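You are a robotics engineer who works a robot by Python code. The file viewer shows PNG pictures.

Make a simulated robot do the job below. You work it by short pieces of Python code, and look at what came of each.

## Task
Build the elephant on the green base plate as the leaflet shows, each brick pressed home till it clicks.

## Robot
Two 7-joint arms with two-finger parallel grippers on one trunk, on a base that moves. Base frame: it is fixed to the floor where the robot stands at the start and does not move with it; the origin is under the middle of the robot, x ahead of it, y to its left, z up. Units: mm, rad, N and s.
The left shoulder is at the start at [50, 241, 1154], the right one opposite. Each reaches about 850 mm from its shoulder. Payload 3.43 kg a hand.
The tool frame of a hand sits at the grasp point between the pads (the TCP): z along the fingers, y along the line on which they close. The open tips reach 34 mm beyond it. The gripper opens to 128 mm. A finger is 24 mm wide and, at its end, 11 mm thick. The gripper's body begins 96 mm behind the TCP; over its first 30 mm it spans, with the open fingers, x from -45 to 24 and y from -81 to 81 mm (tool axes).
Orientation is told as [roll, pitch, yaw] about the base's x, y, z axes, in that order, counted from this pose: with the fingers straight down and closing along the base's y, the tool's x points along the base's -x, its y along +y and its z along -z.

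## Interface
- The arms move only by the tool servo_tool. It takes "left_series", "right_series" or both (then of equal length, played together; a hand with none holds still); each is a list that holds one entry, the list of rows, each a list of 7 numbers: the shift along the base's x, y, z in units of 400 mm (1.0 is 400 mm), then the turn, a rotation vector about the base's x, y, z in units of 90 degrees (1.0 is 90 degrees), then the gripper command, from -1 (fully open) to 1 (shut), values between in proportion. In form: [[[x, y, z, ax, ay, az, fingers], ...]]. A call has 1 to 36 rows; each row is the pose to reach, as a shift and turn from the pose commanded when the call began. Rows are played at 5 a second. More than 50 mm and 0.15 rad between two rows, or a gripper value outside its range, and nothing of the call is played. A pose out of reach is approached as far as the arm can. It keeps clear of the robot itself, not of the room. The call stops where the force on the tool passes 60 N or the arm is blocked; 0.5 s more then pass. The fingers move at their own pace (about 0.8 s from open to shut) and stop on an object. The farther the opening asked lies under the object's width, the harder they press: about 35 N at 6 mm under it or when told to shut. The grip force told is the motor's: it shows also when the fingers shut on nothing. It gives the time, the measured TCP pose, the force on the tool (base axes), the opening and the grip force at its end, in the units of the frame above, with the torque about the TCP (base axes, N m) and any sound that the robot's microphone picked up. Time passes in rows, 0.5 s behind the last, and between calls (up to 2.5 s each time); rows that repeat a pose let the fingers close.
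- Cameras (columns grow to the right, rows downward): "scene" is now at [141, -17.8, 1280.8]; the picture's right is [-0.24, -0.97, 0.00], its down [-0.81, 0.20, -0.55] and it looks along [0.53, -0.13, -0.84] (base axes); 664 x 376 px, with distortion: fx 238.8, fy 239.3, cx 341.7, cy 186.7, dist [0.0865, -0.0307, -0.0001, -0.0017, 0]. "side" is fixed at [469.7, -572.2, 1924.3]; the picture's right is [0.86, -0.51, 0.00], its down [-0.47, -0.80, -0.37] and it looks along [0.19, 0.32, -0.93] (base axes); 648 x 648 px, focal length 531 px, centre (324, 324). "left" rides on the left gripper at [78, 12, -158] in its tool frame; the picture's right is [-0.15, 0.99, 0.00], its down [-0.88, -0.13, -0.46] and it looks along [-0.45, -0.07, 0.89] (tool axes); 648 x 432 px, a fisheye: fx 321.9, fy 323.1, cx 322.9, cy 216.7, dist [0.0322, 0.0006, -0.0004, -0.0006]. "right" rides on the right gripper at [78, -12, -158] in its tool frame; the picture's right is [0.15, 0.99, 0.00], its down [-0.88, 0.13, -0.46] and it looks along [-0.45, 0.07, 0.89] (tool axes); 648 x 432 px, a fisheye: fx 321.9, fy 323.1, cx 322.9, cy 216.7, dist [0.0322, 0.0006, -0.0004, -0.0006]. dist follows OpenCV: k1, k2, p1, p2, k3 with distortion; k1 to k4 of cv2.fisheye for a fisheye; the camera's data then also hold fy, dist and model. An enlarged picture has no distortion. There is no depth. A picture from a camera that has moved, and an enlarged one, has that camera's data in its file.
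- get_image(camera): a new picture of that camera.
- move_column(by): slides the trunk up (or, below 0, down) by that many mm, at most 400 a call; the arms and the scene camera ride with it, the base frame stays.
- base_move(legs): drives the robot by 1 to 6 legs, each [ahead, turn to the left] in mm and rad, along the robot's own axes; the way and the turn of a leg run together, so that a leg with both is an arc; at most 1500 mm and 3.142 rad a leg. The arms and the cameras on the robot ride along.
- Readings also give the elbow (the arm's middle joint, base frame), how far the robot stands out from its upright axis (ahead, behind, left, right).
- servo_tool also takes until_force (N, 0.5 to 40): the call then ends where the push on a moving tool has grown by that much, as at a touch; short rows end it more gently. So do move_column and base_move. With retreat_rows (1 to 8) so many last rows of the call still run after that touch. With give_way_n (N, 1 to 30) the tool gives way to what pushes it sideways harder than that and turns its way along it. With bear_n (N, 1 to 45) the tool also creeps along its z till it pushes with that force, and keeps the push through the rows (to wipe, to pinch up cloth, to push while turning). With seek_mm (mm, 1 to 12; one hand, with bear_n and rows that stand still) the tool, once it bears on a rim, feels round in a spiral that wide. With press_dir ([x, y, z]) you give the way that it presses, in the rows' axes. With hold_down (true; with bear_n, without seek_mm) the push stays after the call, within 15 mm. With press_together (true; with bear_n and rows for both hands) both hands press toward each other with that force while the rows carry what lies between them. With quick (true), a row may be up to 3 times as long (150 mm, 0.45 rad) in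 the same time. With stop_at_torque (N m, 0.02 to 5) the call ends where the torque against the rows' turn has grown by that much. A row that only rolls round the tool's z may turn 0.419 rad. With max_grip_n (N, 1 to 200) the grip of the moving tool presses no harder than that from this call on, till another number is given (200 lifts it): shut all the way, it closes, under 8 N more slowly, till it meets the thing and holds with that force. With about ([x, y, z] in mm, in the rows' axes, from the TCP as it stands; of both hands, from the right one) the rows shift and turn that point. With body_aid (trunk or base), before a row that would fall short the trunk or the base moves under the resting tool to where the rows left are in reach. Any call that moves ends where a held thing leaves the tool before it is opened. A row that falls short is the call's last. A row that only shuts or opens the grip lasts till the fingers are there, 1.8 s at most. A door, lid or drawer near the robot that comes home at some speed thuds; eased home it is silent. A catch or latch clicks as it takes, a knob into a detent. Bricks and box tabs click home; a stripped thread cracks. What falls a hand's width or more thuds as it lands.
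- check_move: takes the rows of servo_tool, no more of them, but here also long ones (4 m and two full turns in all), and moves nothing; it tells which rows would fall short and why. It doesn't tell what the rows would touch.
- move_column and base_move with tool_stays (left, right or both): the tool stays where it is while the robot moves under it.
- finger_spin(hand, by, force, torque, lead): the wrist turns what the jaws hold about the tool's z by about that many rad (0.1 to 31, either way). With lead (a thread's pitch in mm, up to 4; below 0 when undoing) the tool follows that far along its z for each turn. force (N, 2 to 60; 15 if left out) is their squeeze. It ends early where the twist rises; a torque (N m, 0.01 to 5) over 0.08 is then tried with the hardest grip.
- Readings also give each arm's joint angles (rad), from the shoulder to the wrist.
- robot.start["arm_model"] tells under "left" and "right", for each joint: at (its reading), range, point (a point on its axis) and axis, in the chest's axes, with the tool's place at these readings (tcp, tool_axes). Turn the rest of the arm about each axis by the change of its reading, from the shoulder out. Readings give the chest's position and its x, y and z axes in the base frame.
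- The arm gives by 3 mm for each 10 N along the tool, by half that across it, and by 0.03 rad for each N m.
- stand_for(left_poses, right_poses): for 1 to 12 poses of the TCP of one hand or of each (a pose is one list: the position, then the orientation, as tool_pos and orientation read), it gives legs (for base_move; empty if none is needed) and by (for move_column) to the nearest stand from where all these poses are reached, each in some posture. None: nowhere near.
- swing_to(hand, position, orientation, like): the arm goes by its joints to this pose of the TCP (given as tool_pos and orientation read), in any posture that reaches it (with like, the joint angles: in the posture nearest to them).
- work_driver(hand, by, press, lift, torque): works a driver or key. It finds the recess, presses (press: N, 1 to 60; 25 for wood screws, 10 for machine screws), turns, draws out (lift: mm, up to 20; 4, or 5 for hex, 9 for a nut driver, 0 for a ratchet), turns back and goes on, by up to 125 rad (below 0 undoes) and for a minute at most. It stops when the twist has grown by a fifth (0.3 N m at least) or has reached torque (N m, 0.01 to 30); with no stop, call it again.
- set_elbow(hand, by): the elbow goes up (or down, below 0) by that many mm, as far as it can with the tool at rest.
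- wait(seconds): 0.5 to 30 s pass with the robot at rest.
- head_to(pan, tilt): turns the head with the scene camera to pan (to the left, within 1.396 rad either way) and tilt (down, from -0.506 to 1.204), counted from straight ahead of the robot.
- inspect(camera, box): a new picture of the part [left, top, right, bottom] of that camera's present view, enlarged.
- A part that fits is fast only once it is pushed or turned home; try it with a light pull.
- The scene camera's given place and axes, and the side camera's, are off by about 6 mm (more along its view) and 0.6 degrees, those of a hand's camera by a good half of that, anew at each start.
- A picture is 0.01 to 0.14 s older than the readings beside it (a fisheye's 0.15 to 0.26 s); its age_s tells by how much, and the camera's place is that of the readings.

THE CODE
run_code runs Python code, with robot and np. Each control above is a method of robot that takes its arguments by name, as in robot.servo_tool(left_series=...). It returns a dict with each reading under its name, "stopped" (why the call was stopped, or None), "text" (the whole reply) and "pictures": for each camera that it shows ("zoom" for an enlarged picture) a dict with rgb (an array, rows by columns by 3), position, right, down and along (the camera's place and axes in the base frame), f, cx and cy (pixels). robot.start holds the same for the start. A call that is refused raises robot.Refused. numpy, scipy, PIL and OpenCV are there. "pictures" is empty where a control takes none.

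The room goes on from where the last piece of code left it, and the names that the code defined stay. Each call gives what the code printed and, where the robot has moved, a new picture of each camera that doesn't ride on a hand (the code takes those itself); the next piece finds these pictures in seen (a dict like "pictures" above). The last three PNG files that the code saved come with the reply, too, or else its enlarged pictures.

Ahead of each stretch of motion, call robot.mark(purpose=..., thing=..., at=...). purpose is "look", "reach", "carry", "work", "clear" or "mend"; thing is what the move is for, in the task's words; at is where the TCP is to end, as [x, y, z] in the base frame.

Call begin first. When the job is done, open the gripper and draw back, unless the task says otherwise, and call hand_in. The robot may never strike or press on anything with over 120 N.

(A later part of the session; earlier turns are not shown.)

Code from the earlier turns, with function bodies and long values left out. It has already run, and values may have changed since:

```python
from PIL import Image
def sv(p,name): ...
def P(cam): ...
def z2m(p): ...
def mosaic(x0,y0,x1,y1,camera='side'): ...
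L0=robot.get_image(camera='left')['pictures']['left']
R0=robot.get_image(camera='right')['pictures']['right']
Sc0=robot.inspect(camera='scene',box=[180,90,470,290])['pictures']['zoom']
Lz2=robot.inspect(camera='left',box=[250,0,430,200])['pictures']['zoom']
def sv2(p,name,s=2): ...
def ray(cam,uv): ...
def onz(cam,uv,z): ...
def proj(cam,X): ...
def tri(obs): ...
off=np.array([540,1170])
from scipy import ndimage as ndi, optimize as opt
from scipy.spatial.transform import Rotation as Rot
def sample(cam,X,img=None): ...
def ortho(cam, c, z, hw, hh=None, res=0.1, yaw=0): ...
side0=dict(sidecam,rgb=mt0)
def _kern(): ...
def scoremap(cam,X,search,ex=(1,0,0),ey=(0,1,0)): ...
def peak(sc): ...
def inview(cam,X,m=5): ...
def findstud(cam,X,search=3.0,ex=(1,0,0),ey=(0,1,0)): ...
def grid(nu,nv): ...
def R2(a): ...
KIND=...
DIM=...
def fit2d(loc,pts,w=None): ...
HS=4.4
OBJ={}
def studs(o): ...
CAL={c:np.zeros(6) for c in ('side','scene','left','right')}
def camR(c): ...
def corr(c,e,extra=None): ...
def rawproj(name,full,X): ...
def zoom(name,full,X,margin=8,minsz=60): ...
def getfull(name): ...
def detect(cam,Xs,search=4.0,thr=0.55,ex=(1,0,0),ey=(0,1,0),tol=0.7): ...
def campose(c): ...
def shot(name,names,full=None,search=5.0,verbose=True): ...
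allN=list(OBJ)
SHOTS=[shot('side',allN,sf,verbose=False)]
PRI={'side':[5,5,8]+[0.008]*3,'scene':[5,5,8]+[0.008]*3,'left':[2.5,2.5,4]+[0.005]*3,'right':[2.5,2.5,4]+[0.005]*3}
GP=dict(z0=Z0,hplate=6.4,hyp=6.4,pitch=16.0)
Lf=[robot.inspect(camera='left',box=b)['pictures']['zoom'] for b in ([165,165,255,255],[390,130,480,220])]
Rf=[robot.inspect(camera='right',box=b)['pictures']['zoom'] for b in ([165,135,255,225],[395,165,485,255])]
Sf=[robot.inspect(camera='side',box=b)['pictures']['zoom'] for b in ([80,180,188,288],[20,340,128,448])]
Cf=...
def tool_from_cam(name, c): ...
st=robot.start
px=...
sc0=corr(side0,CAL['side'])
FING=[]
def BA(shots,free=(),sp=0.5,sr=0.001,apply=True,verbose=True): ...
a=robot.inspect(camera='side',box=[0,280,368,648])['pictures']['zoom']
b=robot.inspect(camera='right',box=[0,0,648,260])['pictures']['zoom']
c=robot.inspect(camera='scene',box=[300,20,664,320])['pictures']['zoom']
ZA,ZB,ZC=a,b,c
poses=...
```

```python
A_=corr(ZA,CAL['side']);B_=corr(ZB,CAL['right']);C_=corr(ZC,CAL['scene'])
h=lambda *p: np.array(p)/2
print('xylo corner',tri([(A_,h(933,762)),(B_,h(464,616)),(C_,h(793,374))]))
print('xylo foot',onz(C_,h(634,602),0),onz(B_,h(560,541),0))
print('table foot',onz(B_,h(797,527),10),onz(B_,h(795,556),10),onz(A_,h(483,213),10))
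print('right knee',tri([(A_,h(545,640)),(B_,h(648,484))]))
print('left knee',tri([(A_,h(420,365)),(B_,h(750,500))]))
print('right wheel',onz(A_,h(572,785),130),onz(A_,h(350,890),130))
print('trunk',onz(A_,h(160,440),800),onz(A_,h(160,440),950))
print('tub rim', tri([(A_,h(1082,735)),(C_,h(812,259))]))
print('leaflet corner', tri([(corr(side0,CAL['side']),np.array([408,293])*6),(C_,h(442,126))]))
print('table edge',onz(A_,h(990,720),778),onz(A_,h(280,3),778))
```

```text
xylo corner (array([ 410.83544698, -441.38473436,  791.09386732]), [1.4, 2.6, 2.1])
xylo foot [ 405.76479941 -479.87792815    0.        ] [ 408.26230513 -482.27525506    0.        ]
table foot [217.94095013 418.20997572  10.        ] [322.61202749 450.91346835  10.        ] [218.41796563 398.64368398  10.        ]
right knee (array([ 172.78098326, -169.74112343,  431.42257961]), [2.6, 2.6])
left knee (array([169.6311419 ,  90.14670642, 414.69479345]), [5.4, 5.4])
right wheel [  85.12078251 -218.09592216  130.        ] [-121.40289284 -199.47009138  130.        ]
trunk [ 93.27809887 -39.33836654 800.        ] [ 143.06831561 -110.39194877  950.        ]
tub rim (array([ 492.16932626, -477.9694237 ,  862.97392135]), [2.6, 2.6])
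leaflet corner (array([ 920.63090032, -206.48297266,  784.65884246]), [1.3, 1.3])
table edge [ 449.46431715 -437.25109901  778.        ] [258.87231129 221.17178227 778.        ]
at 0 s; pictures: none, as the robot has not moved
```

```python
AM=st['arm_model']
def fk(hand,q):
    m=AM[hand]; R=np.eye(3); t=np.zeros(3); pts=[]
    for p,a,q0,qi in zip(m['point'],m['axis'],m['at'],q):
        p=np.array(p);a=np.array(a)/np.linalg.norm(a); pts.append(R@p+t)
        Ri=Rot.from_rotvec(a*(qi-q0)).as_matrix(); t=t+R@(p-Ri@p); R=R@Ri
    return R@np.array(m['tcp'])+t,R@np.array(m['tool_axes']).T,pts
RD=np.diag([-1.,1,-1])
def Rpsi(psi): return Rot.from_euler('z',psi).as_matrix()@RD
def ik(hand,p,R,q0,w=0.02):
    rng=np.array(AM[hand]['range']); mid=rng.mean(1); hw=(rng[:,1]-rng[:,0])/2
    def r(q):
        P_,R_,_=fk(hand,q); return np.r_[(P_-p),300*Rot.from_matrix(R_@R.T).as_rotvec(),w*30*((q-mid)/hw)**3]
    s=opt.least_squares(r,np.clip(q0,rng[:,0]+.01,rng[:,1]-.01),bounds=(rng[:,0],rng[:,1]),max_nfev=60)
    return s.x,np.linalg.norm(s.fun[:6])
picks=[('r1',-144.9),('r2',-193.1),('r3',-146),('r4',-152.5),('L1',-46.1),('L2',-187.7),('gB',-167.1),('red',-20.3),('gC',-49.2),('sB',-77.8),('t1',-141.5),('t2',-85.1),('s4',-113),('yp',-40.2),('gA',-167.2),('p1',-96.8),('p2',-101.4),('sA',-96.6),('or',-62.8),('ry',-115.8),('plate',-72.5),('plate',-162.5)]
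np.set_printoptions(linewidth=200,suppress=True)
for ahead,turn in ((70,0.3),(55,0.42)):
    pos=ahead*np.array([np.cos(turn/2),np.sin(turn/2),0])+[0,0,1154]; Rb=Rot.from_euler('z',turn).as_matrix()
    print(ahead,turn)
    for n,psi in picks:
        p=Rb.T@(np.array([OBJ[n]['x'],OBJ[n]['y'],822 if n!='plate' else 880])-pos)
        q0=np.array([0.3,1.5,0.8,1.6,-0.6,1.5,-1.95-np.radians(psi)-0.3])
        q,e=ik('right',p,Rpsi(np.radians(psi)-turn),q0)
        print(n,p.round(0),q.round(2),round(e,2),fk('right',q)[2][3].round(0))
```

```text
70 0.3
r1 [ 307.  -70. -332.] [-1.15  2.57  0.86  2.32 -1.63  0.88  1.32] 67.1 [ 300. -397.   97.]
r2 [ 549. -256. -332.] [-1.15  2.57  0.61  1.51 -1.09  0.87  1.13] 37.01 [ 300. -400.   93.]
r3 [ 529. -338. -332.] [ 1.13  0.84 -1.18  1.37 -1.87  1.56  0.18] 0.03 [ 253. -459.  -88.]
r4 [ 346. -509. -332.] [-0.1   1.66 -0.28  1.8  -1.57  1.17  0.04] 0.0 [  71. -550.   20.]
L1 [ 536. -113. -332.] [-1.15  2.57  0.8   1.75 -1.29  0.85 -1.07] 97.12 [ 300. -398.   96.]
L2 [ 449. -448. -332.] [-0.97  2.21  0.3   1.57 -1.11  0.86  0.67] 0.0 [ 217. -486.   92.]
gB [ 480.   -2. -332.] [-1.15  2.57  0.91  1.96 -1.4   0.82  1.31] 145.87 [ 300. -397.   98.]
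red [ 400.  -75. -332.] [-1.15  2.57  0.86  2.08 -1.48  0.87 -1.13] 74.24 [ 300. -397.   97.]
gC [ 350. -438. -332.] [ 0.27  1.47 -0.52  1.97 -1.76  1.37 -1.53] 0.01 [  77. -549.  -34.]
sB [ 462. -531. -332.] [-1.05  2.18  0.3   1.28 -0.94  0.93 -1.58] 0.01 [ 217. -492.   74.]
t1 [ 285. -476. -332.] [ 0.21  1.86 -0.78  2.07 -1.57  0.96 -0.02] 0.0 [  48. -542.   77.]
t2 [ 259. -520. -332.] [-0.76  1.03  0.76  2.01 -1.95  1.67 -1.31] 0.0 [ -41. -514. -117.]
s4 [ 405.   35. -332.] [-1.15  2.57  0.95  2.12 -1.47  0.82  0.55] 154.09 [ 300. -396.   99.]
yp [ 439. -302. -332.] [-1.07  2.38  0.53  1.82 -1.32  0.86 -1.37] 0.0 [ 260. -449.   96.]
gA [ 285.   31. -332.] [-1.15  2.57  0.97  2.37 -1.59  0.84  1.77] 141.92 [ 300. -396.   99.]
p1 [ 409. -202. -332.] [-1.15  2.54  0.7   1.96 -1.44  0.88  0.  ] 0.0 [ 296. -407.   93.]
p2 [ 547. -403. -332.] [ 1.15  0.85 -1.15  1.16 -1.86  1.55 -0.81] 0.01 [ 253. -462.  -83.]
sA [ 544. -519. -332.] [ 1.18  0.88 -1.13  0.83 -1.84  1.51 -1.26] 0.0 [ 248. -469.  -72.]
or [ 356. -362. -332.] [-0.87  1.99  0.39  2.08 -1.59  0.98 -0.97] 0.03 [ 164. -521.   71.]
ry [ 528. -450. -332.] [ 1.09  0.94 -1.07  1.17 -1.86  1.55 -0.65] 0.02 [ 229. -481.  -83.]
plate [ 315. -236. -274.] [-0.84  2.29  0.58  2.37 -1.51  0.98 -0.31] 0.0 [ 220. -467.  128.]
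plate [ 315. -236. -274.] [-0.84  2.29  0.58  2.37 -1.51  0.98  1.26] 0.0 [ 220. -467.  128.]
55 0.42
r1 [ 311. -113. -332.] [-1.15  2.57  0.81  2.3  -1.65  0.89  1.43] 36.44 [ 300. -398.   96.]
r2 [ 528. -327. -332.] [-1.15  2.57  0.47  1.41 -0.94  0.86  1.04] 3.82 [ 299. -402.   91.]
r3 [ 498. -406. -332.] [-1.12  2.36  0.45  1.43 -1.03  0.9   0.1 ] 0.0 [ 261. -453.   83.]
r4 [ 296. -554. -332.] [-0.66  1.17  0.64  1.81 -1.89  1.59 -0.07] 0.0 [  -4. -531.  -97.]
L1 [ 533. -184. -332.] [-1.15  2.57  0.72  1.66 -1.22  0.86 -1.09] 57.96 [ 300. -399.   95.]
L2 [ 405. -506. -332.] [ 0.57  1.34 -0.69  1.6  -1.77  1.47  0.73] 0.0 [ 109. -540.  -62.]
gB [ 490.  -67. -332.] [-1.15  2.57  0.86  1.89 -1.37  0.85  1.33] 106.0 [ 300. -397.   97.]
red [ 402. -129. -332.] [-1.15  2.57  0.79  2.04 -1.47  0.88 -1.07] 37.99 [ 300. -398.   96.]
gC [ 309. -484. -332.] [ 0.09  1.81 -0.61  1.98 -1.54  1.01 -1.54] 0.0 [  61. -545.   63.]
sB [ 409. -590. -332.] [ 0.6   1.31 -0.65  1.3  -1.77  1.48 -1.47] 0.0 [ 114. -538.  -66.]
t1 [ 240. -514. -332.] [-0.8   0.96  0.81  2.07 -1.97  1.7  -0.23] 0.0 [ -59. -503. -126.]
t2 [ 209. -554. -332.] [-0.84  0.87  0.94  2.   -1.99  1.73 -1.4 ] 0.0 [ -82. -488. -135.]
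s4 [ 420.  -21. -332.] [-1.15  2.57  0.91  2.07 -1.46  0.85  0.6 ] 116.36 [ 300. -397.   98.]
yp [ 414. -359. -332.] [-0.95  2.22  0.4   1.87 -1.35  0.86 -1.37] 0.02 [ 219. -483.   97.]
gA [ 300.  -10. -332.] [-1.15  2.57  0.93  2.34 -1.6   0.86  1.86] 110.5 [ 300. -397.   98.]
p1 [ 395. -257. -332.] [-1.07  2.39  0.57  2.02 -1.47  0.86  0.01] 0.0 [ 264. -444.   99.]
p2 [ 509. -473. -332.] [ 1.08  1.02 -1.11  1.22 -1.81  1.52 -0.81] 0.02 [ 210. -497.  -75.]
sA [ 491. -588. -332.] [ 1.12  1.06 -1.11  0.88 -1.77  1.48 -1.26] 0.01 [ 205. -503.  -65.]
or [ 324. -409. -332.] [ 0.41  1.55 -0.73  2.11 -1.76  1.3  -1.05] 0.0 [  72. -551.  -13.]
ry [ 484. -517. -332.] [ 1.14  1.14 -1.25  1.22 -1.71  1.44 -0.64] 0.03 [ 186. -515.  -55.]
plate [ 298. -279. -274.] [-0.67  2.13  0.38  2.42 -1.54  1.01 -0.33] 0.0 [ 171. -500.  122.]
plate [ 298. -279. -274.] [-0.68  2.13  0.38  2.42 -1.55  1.01  1.24] 0.0 [ 171. -500.  121.]
at 0 s; pictures: none, as the robot has not moved
```

```python
for ahead,turn in ((70,0.3),(55,0.42)):
    pos=ahead*np.array([np.cos(turn/2),np.sin(turn/2),0])+[0,0,1154]; Rb=Rot.from_euler('z',turn).as_matrix()
    print(ahead,turn)
    for n,psi in picks:
        p=Rb.T@(np.array([OBJ[n]['x'],OBJ[n]['y'],822 if n!='plate' else 880])-pos)
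        q0=np.array([1.3,0.6,-1.3,1.7,-1.5,1.6,-1.95-np.radians(psi)-0.3])
        q,e=ik('right',p,Rpsi(np.radians(psi)-turn),q0)
        print(n,p.round(0),q.round(2),round(e,2),fk('right',q)[2][3].round(0))
```

```text
70 0.3
r1 [ 307.  -70. -332.] [ 1.5   0.46 -1.85  2.16 -1.8   1.35  1.42] 0.0 [ 335. -361.  -27.]
r2 [ 549. -256. -332.] [ 1.45  0.67 -1.68  1.31 -1.62  1.37  1.18] 0.0 [ 303. -418.  -34.]
r3 [ 529. -338. -332.] [ 1.42  0.87 -1.64  1.37 -1.63  1.37  0.22] 0.0 [ 263. -465.  -35.]
r4 [ 346. -509. -332.] [ 0.29  1.61 -0.63  1.8  -1.61  1.23  0.04] 0.0 [  66. -551.    5.]
L1 [ 536. -113. -332.] [ 1.47  0.37 -1.73  1.29 -1.6   1.36 -1.11] 0.0 [ 344. -336.  -32.]
L2 [ 449. -448. -332.] [ 1.27  1.24 -1.48  1.57 -1.67  1.37  0.78] 0.0 [ 165. -528.  -34.]
gB [ 480.   -2. -332.] [ 1.48  0.15 -1.76  1.35 -1.61  1.36  1.29] 0.0 [ 358. -269.  -31.]
red [ 400.  -75. -332.] [ 1.5   0.45 -1.8   1.85 -1.71  1.34 -1.07] 0.0 [ 336. -360.  -25.]
gC [ 350. -438. -332.] [ 0.78  1.51 -1.07  1.97 -1.72  1.32 -1.52] 0.0 [  82. -550.  -18.]
sB [ 462. -531. -332.] [ 1.27  1.23 -1.47  1.28 -1.61  1.37 -1.43] 0.0 [ 168. -527.  -34.]
t1 [ 285. -476. -332.] [ 0.38  1.82 -0.9   2.07 -1.6   1.02 -0.02] 0.0 [  39. -545.   62.]
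t2 [ 259. -520. -332.] [ 0.48  1.92 -1.08  2.01 -1.51  0.93 -1.2 ] 0.01 [  18. -539.   82.]
s4 [ 405.   35. -332.] [ 1.48  0.11 -1.77  1.57 -1.66  1.36  0.61] 0.0 [ 359. -255.  -32.]
yp [ 439. -302. -332.] [ 1.37  1.04 -1.62  1.82 -1.73  1.38 -1.34] 0.0 [ 220. -499.  -36.]
gA [ 285.   31. -332.] [ 1.5   0.1  -1.83  1.96 -1.74  1.35  1.97] 0.0 [ 359. -252.  -28.]
p1 [ 409. -202. -332.] [ 1.43  0.85 -1.71  1.96 -1.76  1.38 -0.01] 0.0 [ 268. -460.  -34.]
p2 [ 547. -403. -332.] [ 1.4   0.88 -1.61  1.16 -1.6   1.37 -0.78] 0.0 [ 260. -467.  -36.]
sA [ 544. -519. -332.] [ 1.37  0.91 -1.56  0.83 -1.56  1.38 -1.24] 0.0 [ 252. -474.  -40.]
or [ 356. -362. -332.] [ 1.09  1.37 -1.37  2.08 -1.79  1.38 -1.02] 0.0 [ 123. -541.  -34.]
ry [ 528. -450. -332.] [ 1.38  0.98 -1.58  1.17 -1.6   1.37 -0.62] 0.0 [ 236. -488.  -36.]
plate [ 315. -236. -274.] [ 1.53  1.13 -1.68  2.37 -1.69  1.48 -0.33] 0.0 [ 201. -512.   -9.]
plate [ 315. -236. -274.] [ 1.52  1.13 -1.68  2.37 -1.69  1.48  1.24] 0.0 [ 201. -512.   -9.]
55 0.42
r1 [ 311. -113. -332.] [ 1.42  0.63 -1.78  2.23 -1.85  1.41  1.43] 0.0 [ 308. -409.  -43.]
r2 [ 528. -327. -332.] [ 1.42  0.85 -1.64  1.39 -1.64  1.37  1.19] 0.0 [ 266. -461.  -35.]
r3 [ 498. -406. -332.] [ 1.37  1.05 -1.58  1.43 -1.65  1.37  0.22] 0.0 [ 219. -499.  -35.]
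r4 [ 296. -554. -332.] [ 0.48  1.8  -0.99  1.81 -1.47  1.04 -0.01] 0.0 [  35. -547.   53.]
L1 [ 533. -184. -332.] [ 1.46  0.56 -1.71  1.38 -1.62  1.36 -1.08] 0.0 [ 322. -388.  -32.]
L2 [ 405. -506. -332.] [ 1.08  1.4  -1.31  1.6  -1.66  1.35  0.75] 0.0 [ 115. -544.  -29.]
gB [ 490.  -67. -332.] [ 1.49  0.33 -1.76  1.45 -1.63  1.35  1.33] 0.0 [ 348. -323.  -29.]
red [ 402. -129. -332.] [ 1.46  0.63 -1.76  1.92 -1.74  1.37 -1.05] 0.0 [ 310. -408.  -32.]
gC [ 309. -484. -332.] [ 0.35  1.74 -0.81  1.98 -1.6   1.1  -1.54] 0.0 [  49. -549.   42.]
sB [ 409. -590. -332.] [ 1.11  1.39 -1.32  1.3  -1.59  1.35 -1.46] 0.0 [ 119. -543.  -29.]
t1 [ 240. -514. -332.] [ 0.49  1.97 -1.14  2.07 -1.52  0.88 -0.08] 0.0 [   8. -534.   95.]
t2 [ 209. -554. -332.] [ 0.54  2.04 -1.28  2.   -1.41  0.8  -1.28] 0.0 [  -9. -526.  110.]
s4 [ 420.  -21. -332.] [ 1.5   0.27 -1.79  1.66 -1.66  1.34  0.66] 0.0 [ 353. -305.  -25.]
yp [ 414. -359. -332.] [ 1.27  1.22 -1.52  1.87 -1.74  1.38 -1.35] 0.0 [ 170. -525.  -36.]
gA [ 300.  -10. -332.] [ 1.5   0.25 -1.84  2.04 -1.76  1.35  2.02] 0.0 [ 354. -297.  -26.]
p1 [ 395. -257. -332.] [ 1.36  1.03 -1.65  2.02 -1.78  1.39 -0.02] 0.0 [ 223. -496.  -38.]
p2 [ 509. -473. -332.] [ 1.36  1.06 -1.56  1.22 -1.61  1.37 -0.79] 0.0 [ 216. -501.  -36.]
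sA [ 491. -588. -332.] [ 1.33  1.09 -1.51  0.88 -1.56  1.38 -1.25] 0.0 [ 208. -506.  -38.]
or [ 324. -409. -332.] [ 0.56  1.55 -0.89  2.11 -1.76  1.3  -1.04] 0.0 [  73. -551.  -12.]
ry [ 484. -517. -332.] [ 1.31  1.15 -1.51  1.22 -1.61  1.37 -0.63] 0.0 [ 189. -516.  -35.]
plate [ 298. -279. -274.] [ 1.39  1.32 -1.53  2.42 -1.71  1.51 -0.36] 0.0 [ 144. -537.  -17.]
plate [ 298. -279. -274.] [ 1.38  1.32 -1.53  2.42 -1.71  1.51  1.21] 0.0 [ 145. -537.  -17.]
at 0 s; pictures: none, as the robot has not moved
```

```python
def show(r,hand='right'):
    keys=['time_s','stopped',hand+'_tool_pos',hand+'_orientation',hand+'_ft_force',hand+'_torque',hand+'_gripper_width',hand+'_grasp_force',hand+'_joint angles']
    print('; '.join(f"{k.replace(hand+'_','')}={np.round(r[k],3).tolist() if isinstance(r.get(k),(list,np.ndarray)) else r.get(k)}" for k in keys))
    known=set(st.keys())
    extra={k:v for k,v in r.items() if k not in known}
    if extra: print('  extra',extra)
robot.mark(purpose='reach',thing='the bricks in the tray',at=[363,-75,1102])
r=robot.base_move(legs=[[70,0.27]])
print(r['text'])
LAST=r
```

```text
time_s: 1.7
left_tool_pos: [469.7, 194.7, 1045.5]
left_orientation: [-0.001, 0.0, 0.271]
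left_ft_force: [-0.4, 0.0, 1.2]
left_torque: [0.02, -0.01, -0.01]
left_gripper_width: 127.9
left_grasp_force: 0.0
left_joint angles: [1.929, 0.421, -1.618, 1.667, -1.237, 1.637, -1.89]
left_elbow: [288.4, 431.1, 1255.9]
right_tool_pos: [361.1, -75.2, 1101.5]
right_orientation: [0.0, 0.001, 0.268]
right_ft_force: [0.2, -0.5, 0.4]
right_torque: [0.04, 0.01, 0.0]
right_gripper_width: 127.8
right_grasp_force: 0.1
right_joint angles: [-0.321, 2.435, 0.997, 2.281, -0.66, 1.361, -1.953]
right_elbow: [318.7, -366.0, 1383.6]
trunk travel left (down, up): [-325.0, 76.0]
robot x, y, heading: [69.1, 5.6, 0.268]
stands out: [480.0, 280.0, 407.0, 500.0]
chest position: [67.6, 9.8, 1153.4]
chest axes: [[0.9641, 0.2657, 0.0], [-0.2657, 0.9641, -0.0002], [0.0, 0.0002, 1.0]]
head pan, tilt: [-0.246, 0.995]
at 2 s; pictures: scene, side
```

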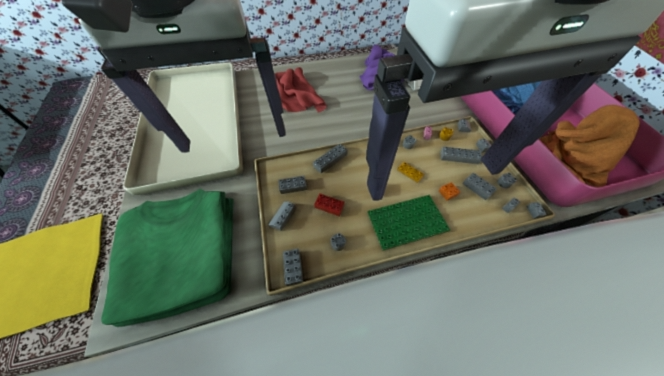

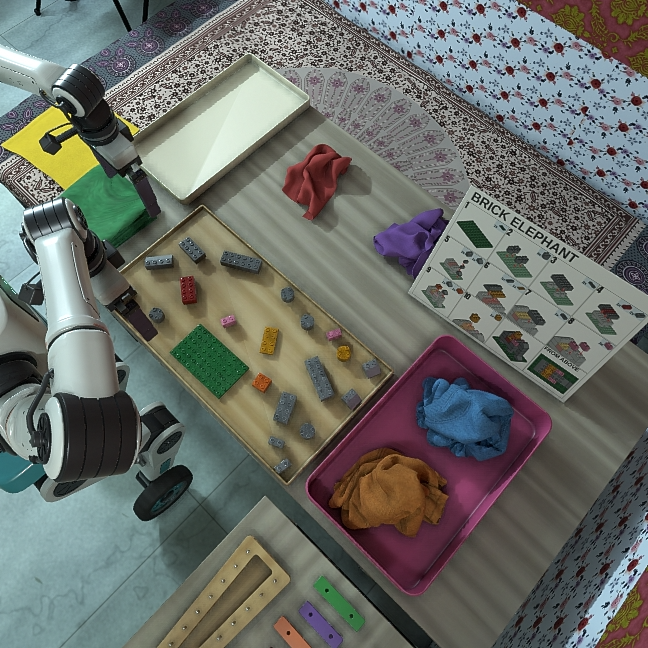

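```python
def Rtool(r,hand='right'):
    return Rot.from_euler('xyz',r[hand+'_orientation']).as_matrix()@RD
def visible(name,full,names):
    out=[]
    for n in names:
        uv=rawproj(name,corr(full,CAL[name]),studs(OBJ[n])); h_,w_=full['rgb'].shape[:2]
        X=studs(OBJ[n]).mean(0)-full['position']
        if X@full['along']/np.linalg.norm(X)>0.62 and ((uv[:,0]>10)&(uv[:,0]<w_-10)&(uv[:,1]>10)&(uv[:,1]<(270 if name in('left','right') else h_-10))).sum()>=2: out.append(n)
    return out
for cam in ('right','left'):
    f=getfull(cam); Rt=Rtool(r,cam)
    print(cam,(Rt.T@(f['position']-np.array(r[cam+'_tool_pos']))).round(2),(Rt.T@camR(f)).T.round(4).tolist())
    s=shot(cam,visible(cam,f,allN),f,search=4,verbose=(cam=='right')); SHOTS.append(s)
x,sd=BA(SHOTS)
def q_for(p,psi,q0=None):
    Rb=np.array(LAST['chest axes']).T; pc=Rb.T@(np.array(p)-LAST['chest position'])
    q0=np.array([1.3,0.6,-1.3,1.7,-1.5,1.6,-1.95-psi-0.3]) if q0 is None else q0
    return ik('right',pc,Rb.T@Rpsi(psi),q0)
o=OBJ['r1']; print(q_for([o['x'],o['y'],870],np.radians(-144.9)))
sv(f,'a.png')
```

```text
right [  76.8    -9.86 -157.82] [[0.1471, 0.9891, -0.0002], [-0.8803, 0.1308, -0.4559], [-0.4509, 0.0673, 0.89]]
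right plate 58 [0.34 0.41] [0.06 0.1 ] 0.73
right gA 8 [0.53 0.53] [0.02 0.03] 0.84
right gB 8 [0.58 0.24] [0.01 0.02] 0.76
right gC 8 [ 0.39 -0.08] [0.05 0.05] 0.7
right red 8 [0.52 0.37] [0.02 0.03] 0.76
right yp 8 [0.4  0.07] [0.02 0.02] 0.71
right r1 4 [0.47 0.49] [0.04 0.01] 0.8
right r3 4 [ 0.53 -0.09] [0.01 0.02] 0.59
right r4 4 [ 0.26 -0.45] [0.01 0.02] 0.57
right p1 2 [0.39 0.23] [0.   0.01] 0.73
right t1 2 [ 0.14 -0.24] [0.   0.03] 0.72
right t2 2 [ 0.13 -0.32] [0.03 0.  ] 0.7
right sB 2 [ 0.52 -0.33] [0.02 0.01] 0.65
left [  78.11   12.31 -157.21] [[-0.1471, 0.9891, -0.0026], [-0.8804, -0.1322, -0.4554], [-0.4508, -0.0647, 0.8903]]
side [-3.    1.15  0.54] [ 0.233  0.233 -0.172] sd [0.93 0.82 0.87] [0.019 0.039 0.09 ]
scene [ 0.8   0.08 -8.91] [-0.099  0.63   0.169] sd [0.75 0.68 0.96] [0.058 0.078 0.098]
left [ 3.04  1.9  -1.07] [-0.24  -0.237  0.195] sd [0.36 0.38 0.85] [0.041 0.057 0.092]
right [-5.16  1.53 10.11] [-0.128  0.36  -0.133] sd [0.42 0.38 0.84] [0.044 0.061 0.092]
z0 783.62 0.81
side 162 rms 0.022 max 0.07 [-0.  0.  0.] [ 0. -0.  0.]
left 133 rms 0.022 max 0.07 [ 0.2   0.49 -0.54] [-0.03 -0.16  1.37]
right 85 rms 0.05 max 0.19 [0.37 0.58 0.25] [-0.53  0.23 -0.53]
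scene 125 rms 0.039 max 0.19 [-0.02 -0.    0.03] [-0.11  0.05 -0.13]
right 118 rms 0.036 max 0.1 [-0.1  -0.66 -0.28] [ 0.91 -0.04  0.78]
left 132 rms 0.032 max 0.09 [-0.42 -0.42  0.56] [-0.08  0.32 -1.61]
(array([ 1.65280851,  0.42455883, -1.8185888 ,  2.16447525, -1.62883148,  1.35167015,  1.39341998]), np.float64(0.0011725974295805695))
at 2 s; pictures: a.png
```

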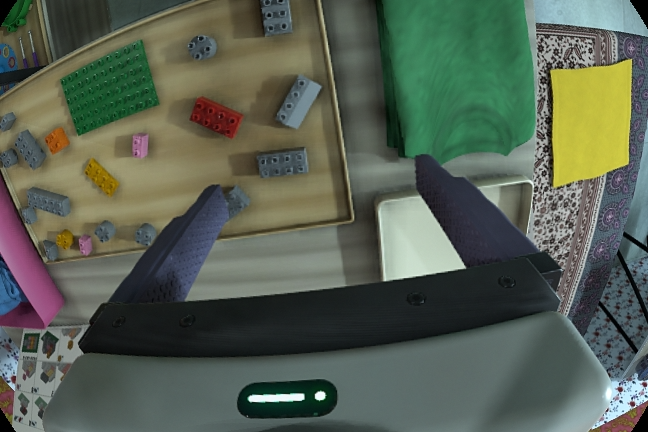

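```python
def wrap(a): return (a+np.pi)%(2*np.pi)-np.pi
def gcmd(w): return float(np.clip(1-w/64,-1,1))
def sstep(t): t=np.clip(t,0,1); return t*t*(3-2*t)
def psi_of(R):
    a=np.arctan2(-R[0,1],R[1,1]); return a-2*np.pi if a>0.6 else a   # right hand lives in (-2pi+.6,.6]
def arc(p0,p1,psi0,psi1,w0,w1,up0=0,up1=0,ztop=None,vmax=42,amax=0.135,wspan=(0.15,0.85),minrows=3):
    """smooth path: rises up0 before going sideways, comes down up1 at the end. list of (p,psi,w)"""
    p0=np.array(p0,float);p1=np.array(p1,float)
    za=max(p0[2]+up0,ztop or -1e9) if up0 else p0[2]; zb=max(p1[2]+up1,ztop or -1e9) if up1 else p1[2]
    a=np.r_[p0[:2],za]; b=np.r_[p1[:2],zb]
    pts=np.array([np.r_[p0,0],np.r_[a,0],np.r_[b,1],np.r_[p1,1]])
    L=max(np.linalg.norm(b-a),abs(psi1-psi0)*vmax/amax,1e-3)
    d=np.r_[0,np.cumsum([abs(za-p0[2])*1.5,L,abs(zb-p1[2])*1.5])]+np.arange(4)*1e-6
    s=np.linspace(0,d[-1],600); Q=np.array([np.interp(s,d,pts[:,k]) for k in range(4)]).T
    k=int(min(0.33*min([x for x in (d[1],d[3]-d[2]) if x>1] or [1]),20)/d[-1]*600)
    if k>0:
        Qp=np.r_[2*Q[0]-Q[k:0:-1],Q,2*Q[-1]-Q[-2:-k-2:-1]]
        Q=np.array([np.convolve(Qp[:,j],np.ones(2*k+1)/(2*k+1),'valid') for j in range(4)]).T
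    for n in range(minrows,37):
        t=np.linspace(0,1,400); ta=min(0.5,2.5/n); v=np.minimum(1,np.minimum(t,1-t)/ta); c=np.r_[0,np.cumsum((v[1:]+v[:-1])/2)]; c/=c[-1]
        u=np.interp(np.arange(n+1)/n,t,c); q=np.array([np.interp(u*599,np.arange(600),Q[:,j]) for j in range(4)]).T
        if np.linalg.norm(np.diff(q[:,:3],axis=0),axis=1).max()<=vmax and np.abs(np.diff(q[:,3])).max()*abs(psi1-psi0)<=amax: break
    return [(x[:3],psi0+x[3]*(psi1-psi0),w0+(w1-w0)*sstep((x[3]-wspan[0])/(wspan[1]-wspan[0]))) for x in q[1:]]
def torows(path,p0,R0,Rend=None,ntilt=3):
    """rows from present pose (p0,R0); tilt is levelled over the first rows"""
    psi0=psi_of(R0); tilt=Rot.from_matrix(Rpsi(psi0)@R0.T).as_rotvec(); rows=[]
    for i,(p,psi,w) in enumerate(path):
        f=min(1,(i+1)/min(ntilt,len(path)))
        dR=Rot.from_euler('z',psi-psi0)*Rot.from_rotvec(tilt*f)
        if Rend is not None: dR=Rot.from_rotvec(np.array(Rend)*f)*dR
        rv=dR.as_rotvec()
        if abs(psi-psi0)>np.pi/2 and np.sign(rv[2])!=np.sign(psi-psi0):
            nn=np.linalg.norm(rv); rv=rv/nn*(nn-2*np.pi)
        rows.append([*((np.array(p)-p0)/400),*(rv/(np.pi/2)),gcmd(w)])
    return [[float(v) for v in r_] for r_ in rows]
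# obstacles
sc0=corr(side0,CAL['side'])
TC=[onz(sc0,np.array(p)+off,GP['z0']+8.5)[:2] for p in ((38,582),(674,64),(1821,1055),(1184,1738))]
print('tray corners',np.round(TC,1))
def boxes(skip=()):
    B=[]
    for n,o in OBJ.items():
        if n in skip or o.get('gone'): continue
        l,w,h_=DIM[o['kind']]
        B.append((n,o['x'],o['y'],o['yaw'],l/2,w/2,o['zb'],o['zb']+h_,o['kind']=='rnd'))
        for X in studs(o): B.append((n+'.stud',X[0],X[1],0,4.7,4.7,o['zb']+h_,X[2],True))
    for i in range(4):
        a,b=TC[i],TC[(i+1)%4]; d=b-a; c=(a+b)/2
        B.append(('wall%d'%i,c[0],c[1],np.arctan2(d[1],d[0]),np.linalg.norm(d)/2,3.5,GP['z0']-5,GP['z0']+10,False))
    B.append(('tub',700,-545,np.radians(16),190,128,778,866,False))
    return B
def sdist(B,Pn):
    best=(1e9,None)
    for n,x_,y_,yaw,a,b,z0_,z1,rnd in B:
        q=(Pn[:,:2]-[x_,y_])@R2(yaw)
        if rnd: dd=np.c_[np.linalg.norm(q,axis=1)-a,np.maximum(z0_-Pn[:,2],Pn[:,2]-z1)]
        else: dd=np.c_[np.abs(q)-[a,b],np.maximum(z0_-Pn[:,2],Pn[:,2]-z1)]
        s=(np.linalg.norm(np.maximum(dd,0),axis=1)+np.minimum(dd.max(1),0)).min()
        if s<best[0]: best=(round(float(s),1),n)
    return best
def boxpts(x0,x1,y0,y1,z0_,z1,step=4):
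    g=lambda a,b:np.linspace(a,b,max(2,int(abs(b-a)/step)+1))
    X,Y,Z=np.meshgrid(g(x0,x1),g(y0,y1),g(z0_,z1),indexing='ij'); m=(X==x0)|(X==x1)|(Y==y0)|(Y==y1)|(Z==z0_)|(Z==z1)
    return np.c_[X[m],Y[m],Z[m]]
def fingerpts(w):
    a=np.r_[boxpts(-12,12,w/2,w/2+12,6,34,3),boxpts(-12,12,w/2,w/2+19,-60,6,6)]
    return np.r_[a,a*[1,-1,1],boxpts(-45,24,-81,81,-110,-96,14)]
def clear(path,p0,psi0,w0,skip=(),held=None,sub=3,wfix=None):
    B=boxes(skip); out=[]; prev=(np.array(p0),psi0,w0)
    for cur in path:
        best=(1e9,None)
        for f in np.arange(1,sub+1)/sub:
            p,psi,w=[a+(b-a)*f for a,b in zip(prev,cur)]
            Pn=fingerpts(wfix or w)
            if held is not None: Pn=np.r_[Pn,held]
            Bn=[b for b in B if np.hypot(b[1]-p[0],b[2]-p[1])<110+b[4]]
            s=sdist(Bn,Pn@Rpsi(psi).T+p)
            if s[0]<best[0]: best=s
        out.append(best); prev=cur
    return out
p0=np.array(r['right_tool_pos']); R0_=Rtool(r); o=OBJ['r1']
path=arc(p0,[o['x'],o['y'],870],psi_of(R0_),np.radians(-144.9),128,46)
rows=torows(path,p0,R0_); print(len(rows))
print(robot.check_move(right_series=[rows])['text'])
far=[(np.array([o['x'],o['y'],870]),np.radians(-144.9),46),(np.array([529,149,830.]),np.radians(-167),46)]
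print(robot.check_move(right_series=[torows(path+far[1:],p0,R0_)])['text'])
```

```text
tray corners [[ 284.9  164.3]
 [ 604.5  256.9]
 [ 781.8 -351.9]
 [ 460.5 -445. ]]
24
right hand would fall short: row 15, 16, 17, 18, 19, 20, 21, 22, 23, 24 (row 15: joint 1, 2 at its end (1 is at the shoulder); short by 11.0 mm and 0.122 rad; another posture of the arm reaches the last pose; with body_aid the robot looks for a place from which the rows are in reach)
right hand would fall short: row 15, 16, 17, 18, 19, 20, 21, 22, 23, 24, 25 (row 15: joint 1, 2 at its end (1 is at the shoulder); short by 11.0 mm and 0.122 rad; the last pose is in reach with the trunk moved by -200.0 mm; with body_aid the robot looks for a place from which the rows are in reach)
at 2 s; pictures: scene, side
```

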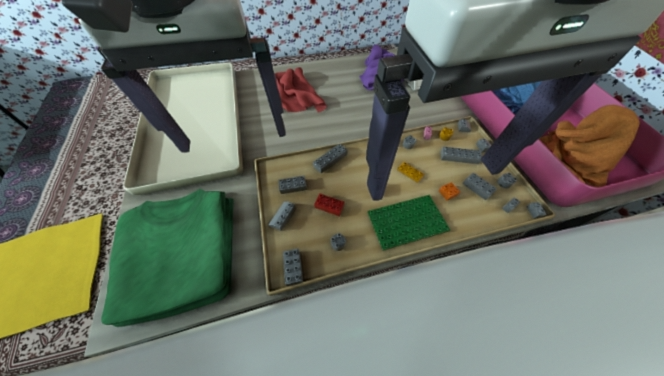

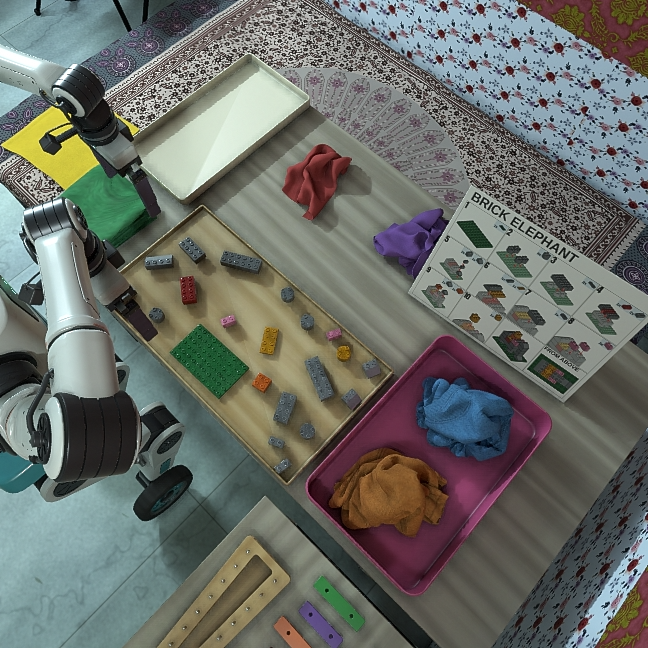

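```python
qs=np.array(r['right_joint angles']); Rb=np.array(r['chest axes']).T; cp=np.array(r['chest position'])
for n,psi in (('r1',-144.9),('r1',-54.9),('r2',-103.1),('r3',-146),('r4',-152.5)):
    o=OBJ[n]; q,e=q_for([o['x'],o['y'],910],np.radians(psi),np.array([1.2,0.7,-1.2,1.7,-1.7,1.6,-1.95-np.radians(psi)-0.3]))
    print(n,psi,q.round(2))
    print(np.array([np.r_[Rb@fk('right',qs+(q-qs)*f)[0]+cp,np.degrees(np.arccos(-fk('right',qs+(q-qs)*f)[1][2,2]))] for f in np.linspace(0,1,7)]).round(0).tolist())
pl=np.array(r['left_tool_pos'])
lp_=arc(pl,[330,420,1045],0,0,128,128)
lrows=[[*((p-pl)/400),0,0,0,-1] for p,_,_ in lp_]
print(len(lrows),robot.check_move(left_series=[lrows])['text'])
```

```text
r1 -144.9 [ 1.79  0.43 -1.8   2.18 -1.49  1.35  1.37]
code21:6: RuntimeWarning: invalid value encountered in arccos
  print(np.array([np.r_[Rb@fk('right',qs+(q-qs)*f)[0]+cp,np.degrees(np.arccos(-fk('right',qs+(q-qs)*f)[1][2,2]))] for f in np.linspace(0,1,7)]).round(0).tolist())
[[361.0, -74.0, 1101.0, nan], [428.0, -143.0, 1114.0, 14.0], [456.0, -167.0, 1084.0, 28.0], [461.0, -116.0, 1040.0, 38.0], [432.0, -25.0, 1007.0, 39.0], [385.0, 40.0, 965.0, 26.0], [384.0, 35.0, 910.0, nan]]
r1 -54.9 [ 1.79  0.43 -1.8   2.18 -1.49  1.35 -0.2 ]
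[[361.0, -74.0, 1101.0, nan], [428.0, -143.0, 1114.0, 14.0], [456.0, -167.0, 1084.0, 28.0], [461.0, -116.0, 1040.0, 38.0], [432.0, -25.0, 1007.0, 38.0], [385.0, 40.0, 965.0, 26.0], [384.0, 35.0, 910.0, nan]]
r2 -103.1 [ 1.67  0.63 -1.75  1.31 -1.46  1.47 -0.4 ]
[[361.0, -74.0, 1101.0, nan], [465.0, -149.0, 1145.0, 17.0], [531.0, -227.0, 1125.0, 30.0], [577.0, -236.0, 1049.0, 37.0], [608.0, -170.0, 969.0, 37.0], [626.0, -94.0, 915.0, 25.0], [669.0, -71.0, 910.0, nan]]
r3 -146 [ 1.66  0.83 -1.73  1.37 -1.49  1.49  0.21]
[[361.0, -74.0, 1101.0, nan], [463.0, -149.0, 1143.0, 15.0], [526.0, -234.0, 1129.0, 26.0], [570.0, -264.0, 1059.0, 32.0], [604.0, -225.0, 978.0, 31.0], [630.0, -169.0, 920.0, 21.0], [674.0, -155.0, 910.0, nan]]
r4 -152.5 [ 0.22  1.6  -0.27  1.83 -1.55  1.52  0.04]
[[361.0, -74.0, 1101.0, nan], [430.0, -113.0, 1111.0, 6.0], [486.0, -170.0, 1107.0, 10.0], [526.0, -234.0, 1084.0, 11.0], [548.0, -294.0, 1040.0, 9.0], [555.0, -342.0, 980.0, 6.0], [550.0, -373.0, 910.0, nan]]
9 every row is in reach
at 2 s; pictures: scene, side
```

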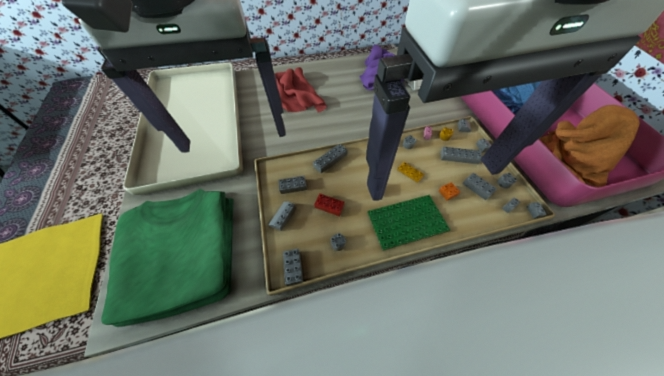

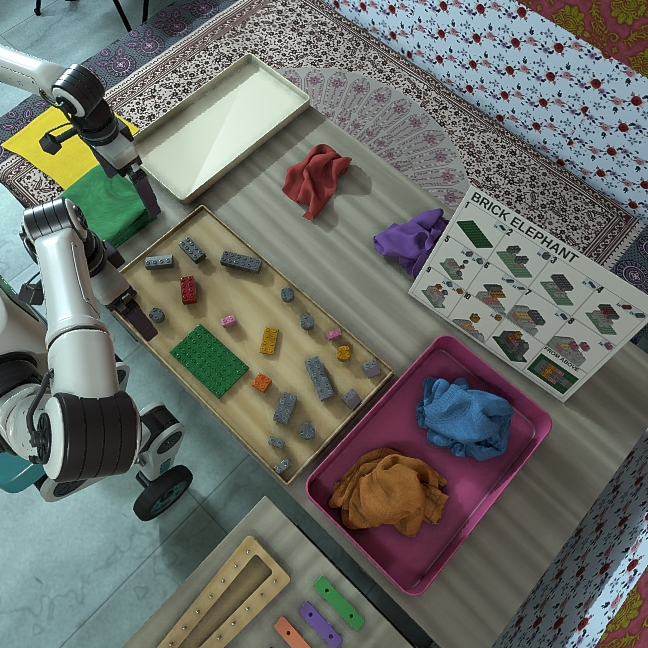

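```python
robot.mark(purpose='clear',thing='room over the tray for the right hand',at=[330,420,1045])
r=robot.servo_tool(left_series=[[[float(v) for v in x_] for x_ in lrows]]); show(r,'left')
o=OBJ['r3']; psi=wrap(o['yaw']-np.pi)
q,e=q_for([o['x'],o['y'],905],psi,np.array([1.2,0.7,-1.2,1.7,-1.7,1.6,0.2]))
q=np.array([1.45,0.8,-1.5,1.37,-1.7,1.55,0.2])
robot.mark(purpose='reach',thing='grey round brick (first leg)',at=[o['x'],o['y'],823])
r=robot.swing_to(hand='right',position=[float(o['x']),float(o['y']),905.0],orientation=[0,0,float(psi)],like=q.tolist()); LAST=r
print(r['text'])
f=getfull('right'); sv(f,'a.png')
```

```text
time_s=3.9; stopped=None; tool_pos=[329.4, 419.8, 1043.8]; orientation=[-0.002, -0.002, 0.271]; ft_force=[-0.3, -0.4, 0.3]; torque=[0.02, -0.01, 0.01]; gripper_width=127.9; grasp_force=0.1; joint angles=[1.997, 1.257, -1.607, 2.068, -1.272, 1.827, -2.293]
  extra {"left joints allow a turn about the tool's z of": [0.698, -5.236]}
time_s: 8.2
left_tool_pos: [329.1, 419.6, 1044.1]
left_orientation: [-0.001, 0.0, 0.271]
left_ft_force: [0.7, 0.2, 0.1]
left_torque: [0.01, 0.02, 0.02]
left_gripper_width: 127.9
left_grasp_force: 0.0
left_joint angles: [1.997, 1.257, -1.607, 2.07, -1.274, 1.827, -2.292]
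left_elbow: [77.1, 562.3, 1198.9]
right_tool_pos: [674.4, -154.1, 906.1]
right_orientation: [-0.001, -0.003, -2.544]
right_ft_force: [0.3, 0.2, -0.2]
right_torque: [-0.02, -0.01, -0.01]
right_gripper_width: 127.8
right_grasp_force: 0.1
right_joint angles: [1.466, 0.829, -1.443, 1.372, -1.648, 1.609, 0.211]
right_elbow: [450.2, -356.4, 1136.4]
trunk travel left (down, up): [-325.0, 76.0]
robot x, y, heading: [69.4, 5.7, 0.268]
stands out: [635.0, 280.0, 593.0, 520.0]
chest position: [68.4, 11.0, 1152.6]
chest axes: [[0.964, 0.266, -0.0001], [-0.266, 0.964, -0.0001], [0.0, 0.0001, 1.0]]
head pan, tilt: [-0.246, 0.995]
at 8 s; pictures: scene, side, a.png
```

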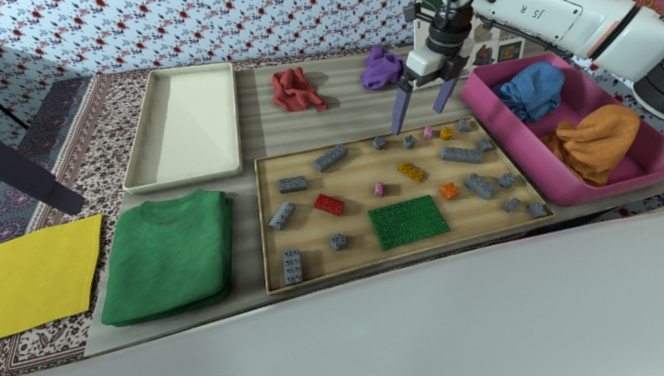

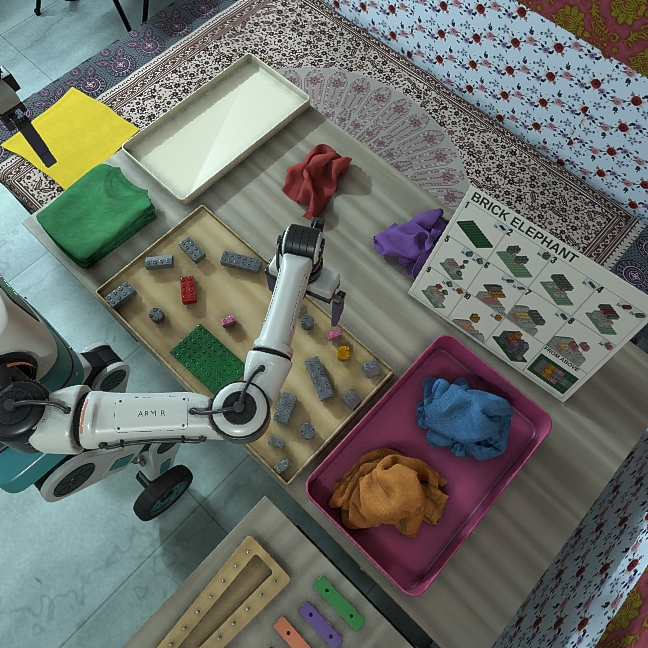

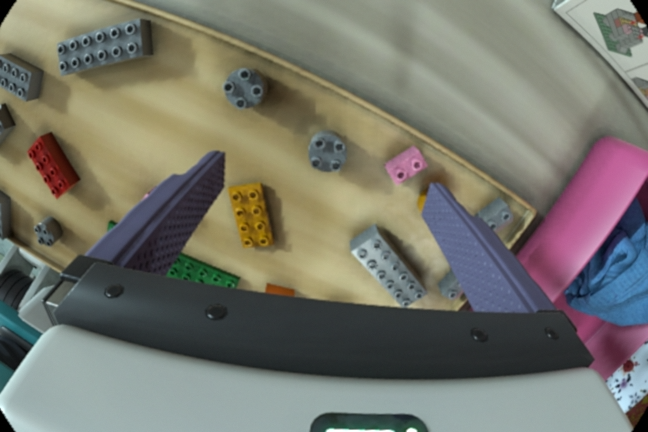

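```python
PAIRS=[]
def addpair(r,f):
    Rt=Rtool(r); PAIRS.append((Rt.T@(f['position']-np.array(r['right_tool_pos'])),Rt.T@camR(f)))
addpair(st,R0); addpair(r,f)
for a,b in PAIRS: print(a.round(2),b.T.round(4).tolist())
s=shot('right',['r3','r2','p2','yp','L1','L2','red'],f,search=4); SHOTS.append(s)
x,sd=BA(SHOTS)
```

```text
[  77.7  -10.5 -157.5] [[0.1475, 0.9891, -0.0019], [-0.881, 0.1305, -0.4547], [-0.4495, 0.0688, 0.8906]]
[  78.67  -13.18 -158.22] [[0.1463, 0.9892, 0.0003], [-0.8806, 0.1303, -0.4556], [-0.4508, 0.0664, 0.8902]]
right r3 4 [-0.31  2.57] [0.07 0.09] 0.73
right r2 4 [-0.01  3.12] [0.04 0.03] 0.79
right p2 2 [-0.14  1.67] [0.08 0.04] 0.74
right yp 8 [-1.02  2.67] [0.21 0.13] 0.77
right L1 12 [0.62 2.76] [0.15 0.15] 0.75
right L2 7 [-1.61 -0.13] [0.21 0.39] 0.55
right red 8 [0.67 3.03] [0.22 0.16] 0.57
side [-1.99 -1.48  1.43] [ 0.228  0.151 -0.369] sd [0.69 0.65 0.71] [0.018 0.033 0.073]
scene [ 0.17  0.04 -9.  ] [-0.096  0.52  -0.008] sd [0.74 0.66 0.84] [0.058 0.072 0.087]
left [ 3.78  1.68 -1.34] [-0.25  -0.18   0.007] sd [0.34 0.37 0.77] [0.041 0.053 0.079]
right [-4.16  2.38 10.91] [ 0.043  0.306 -0.416] sd [0.34 0.34 0.7 ] [0.036 0.05  0.076]
z0 783.77 0.74
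side 162 rms 0.023 max 0.08 [ 0. -0. -0.] [ 0. -0.  0.]
left 133 rms 0.022 max 0.08 [ 0.12  1.11 -0.58] [ 0.57 -0.12  1.72]
right 85 rms 0.05 max 0.2 [0.39 0.54 0.84] [ 2.33 -1.67 -0.96]
scene 125 rms 0.039 max 0.17 [-0.02  0.    0.03] [-0.11  0.05 -0.08]
right 118 rms 0.036 max 0.11 [-0.16 -0.75  0.19] [ 4.73 -1.31  0.49]
left 132 rms 0.033 max 0.09 [-0.66  0.4   0.51] [ 0.46  0.53 -1.26]
right 45 rms 0.038 max 0.09 [ 0.34 -1.33 -0.99] [ 6.75 -0.19  1.3 ]
at 8 s; pictures: 170_zoom.png, 171_zoom.png, 172_zoom.png
```

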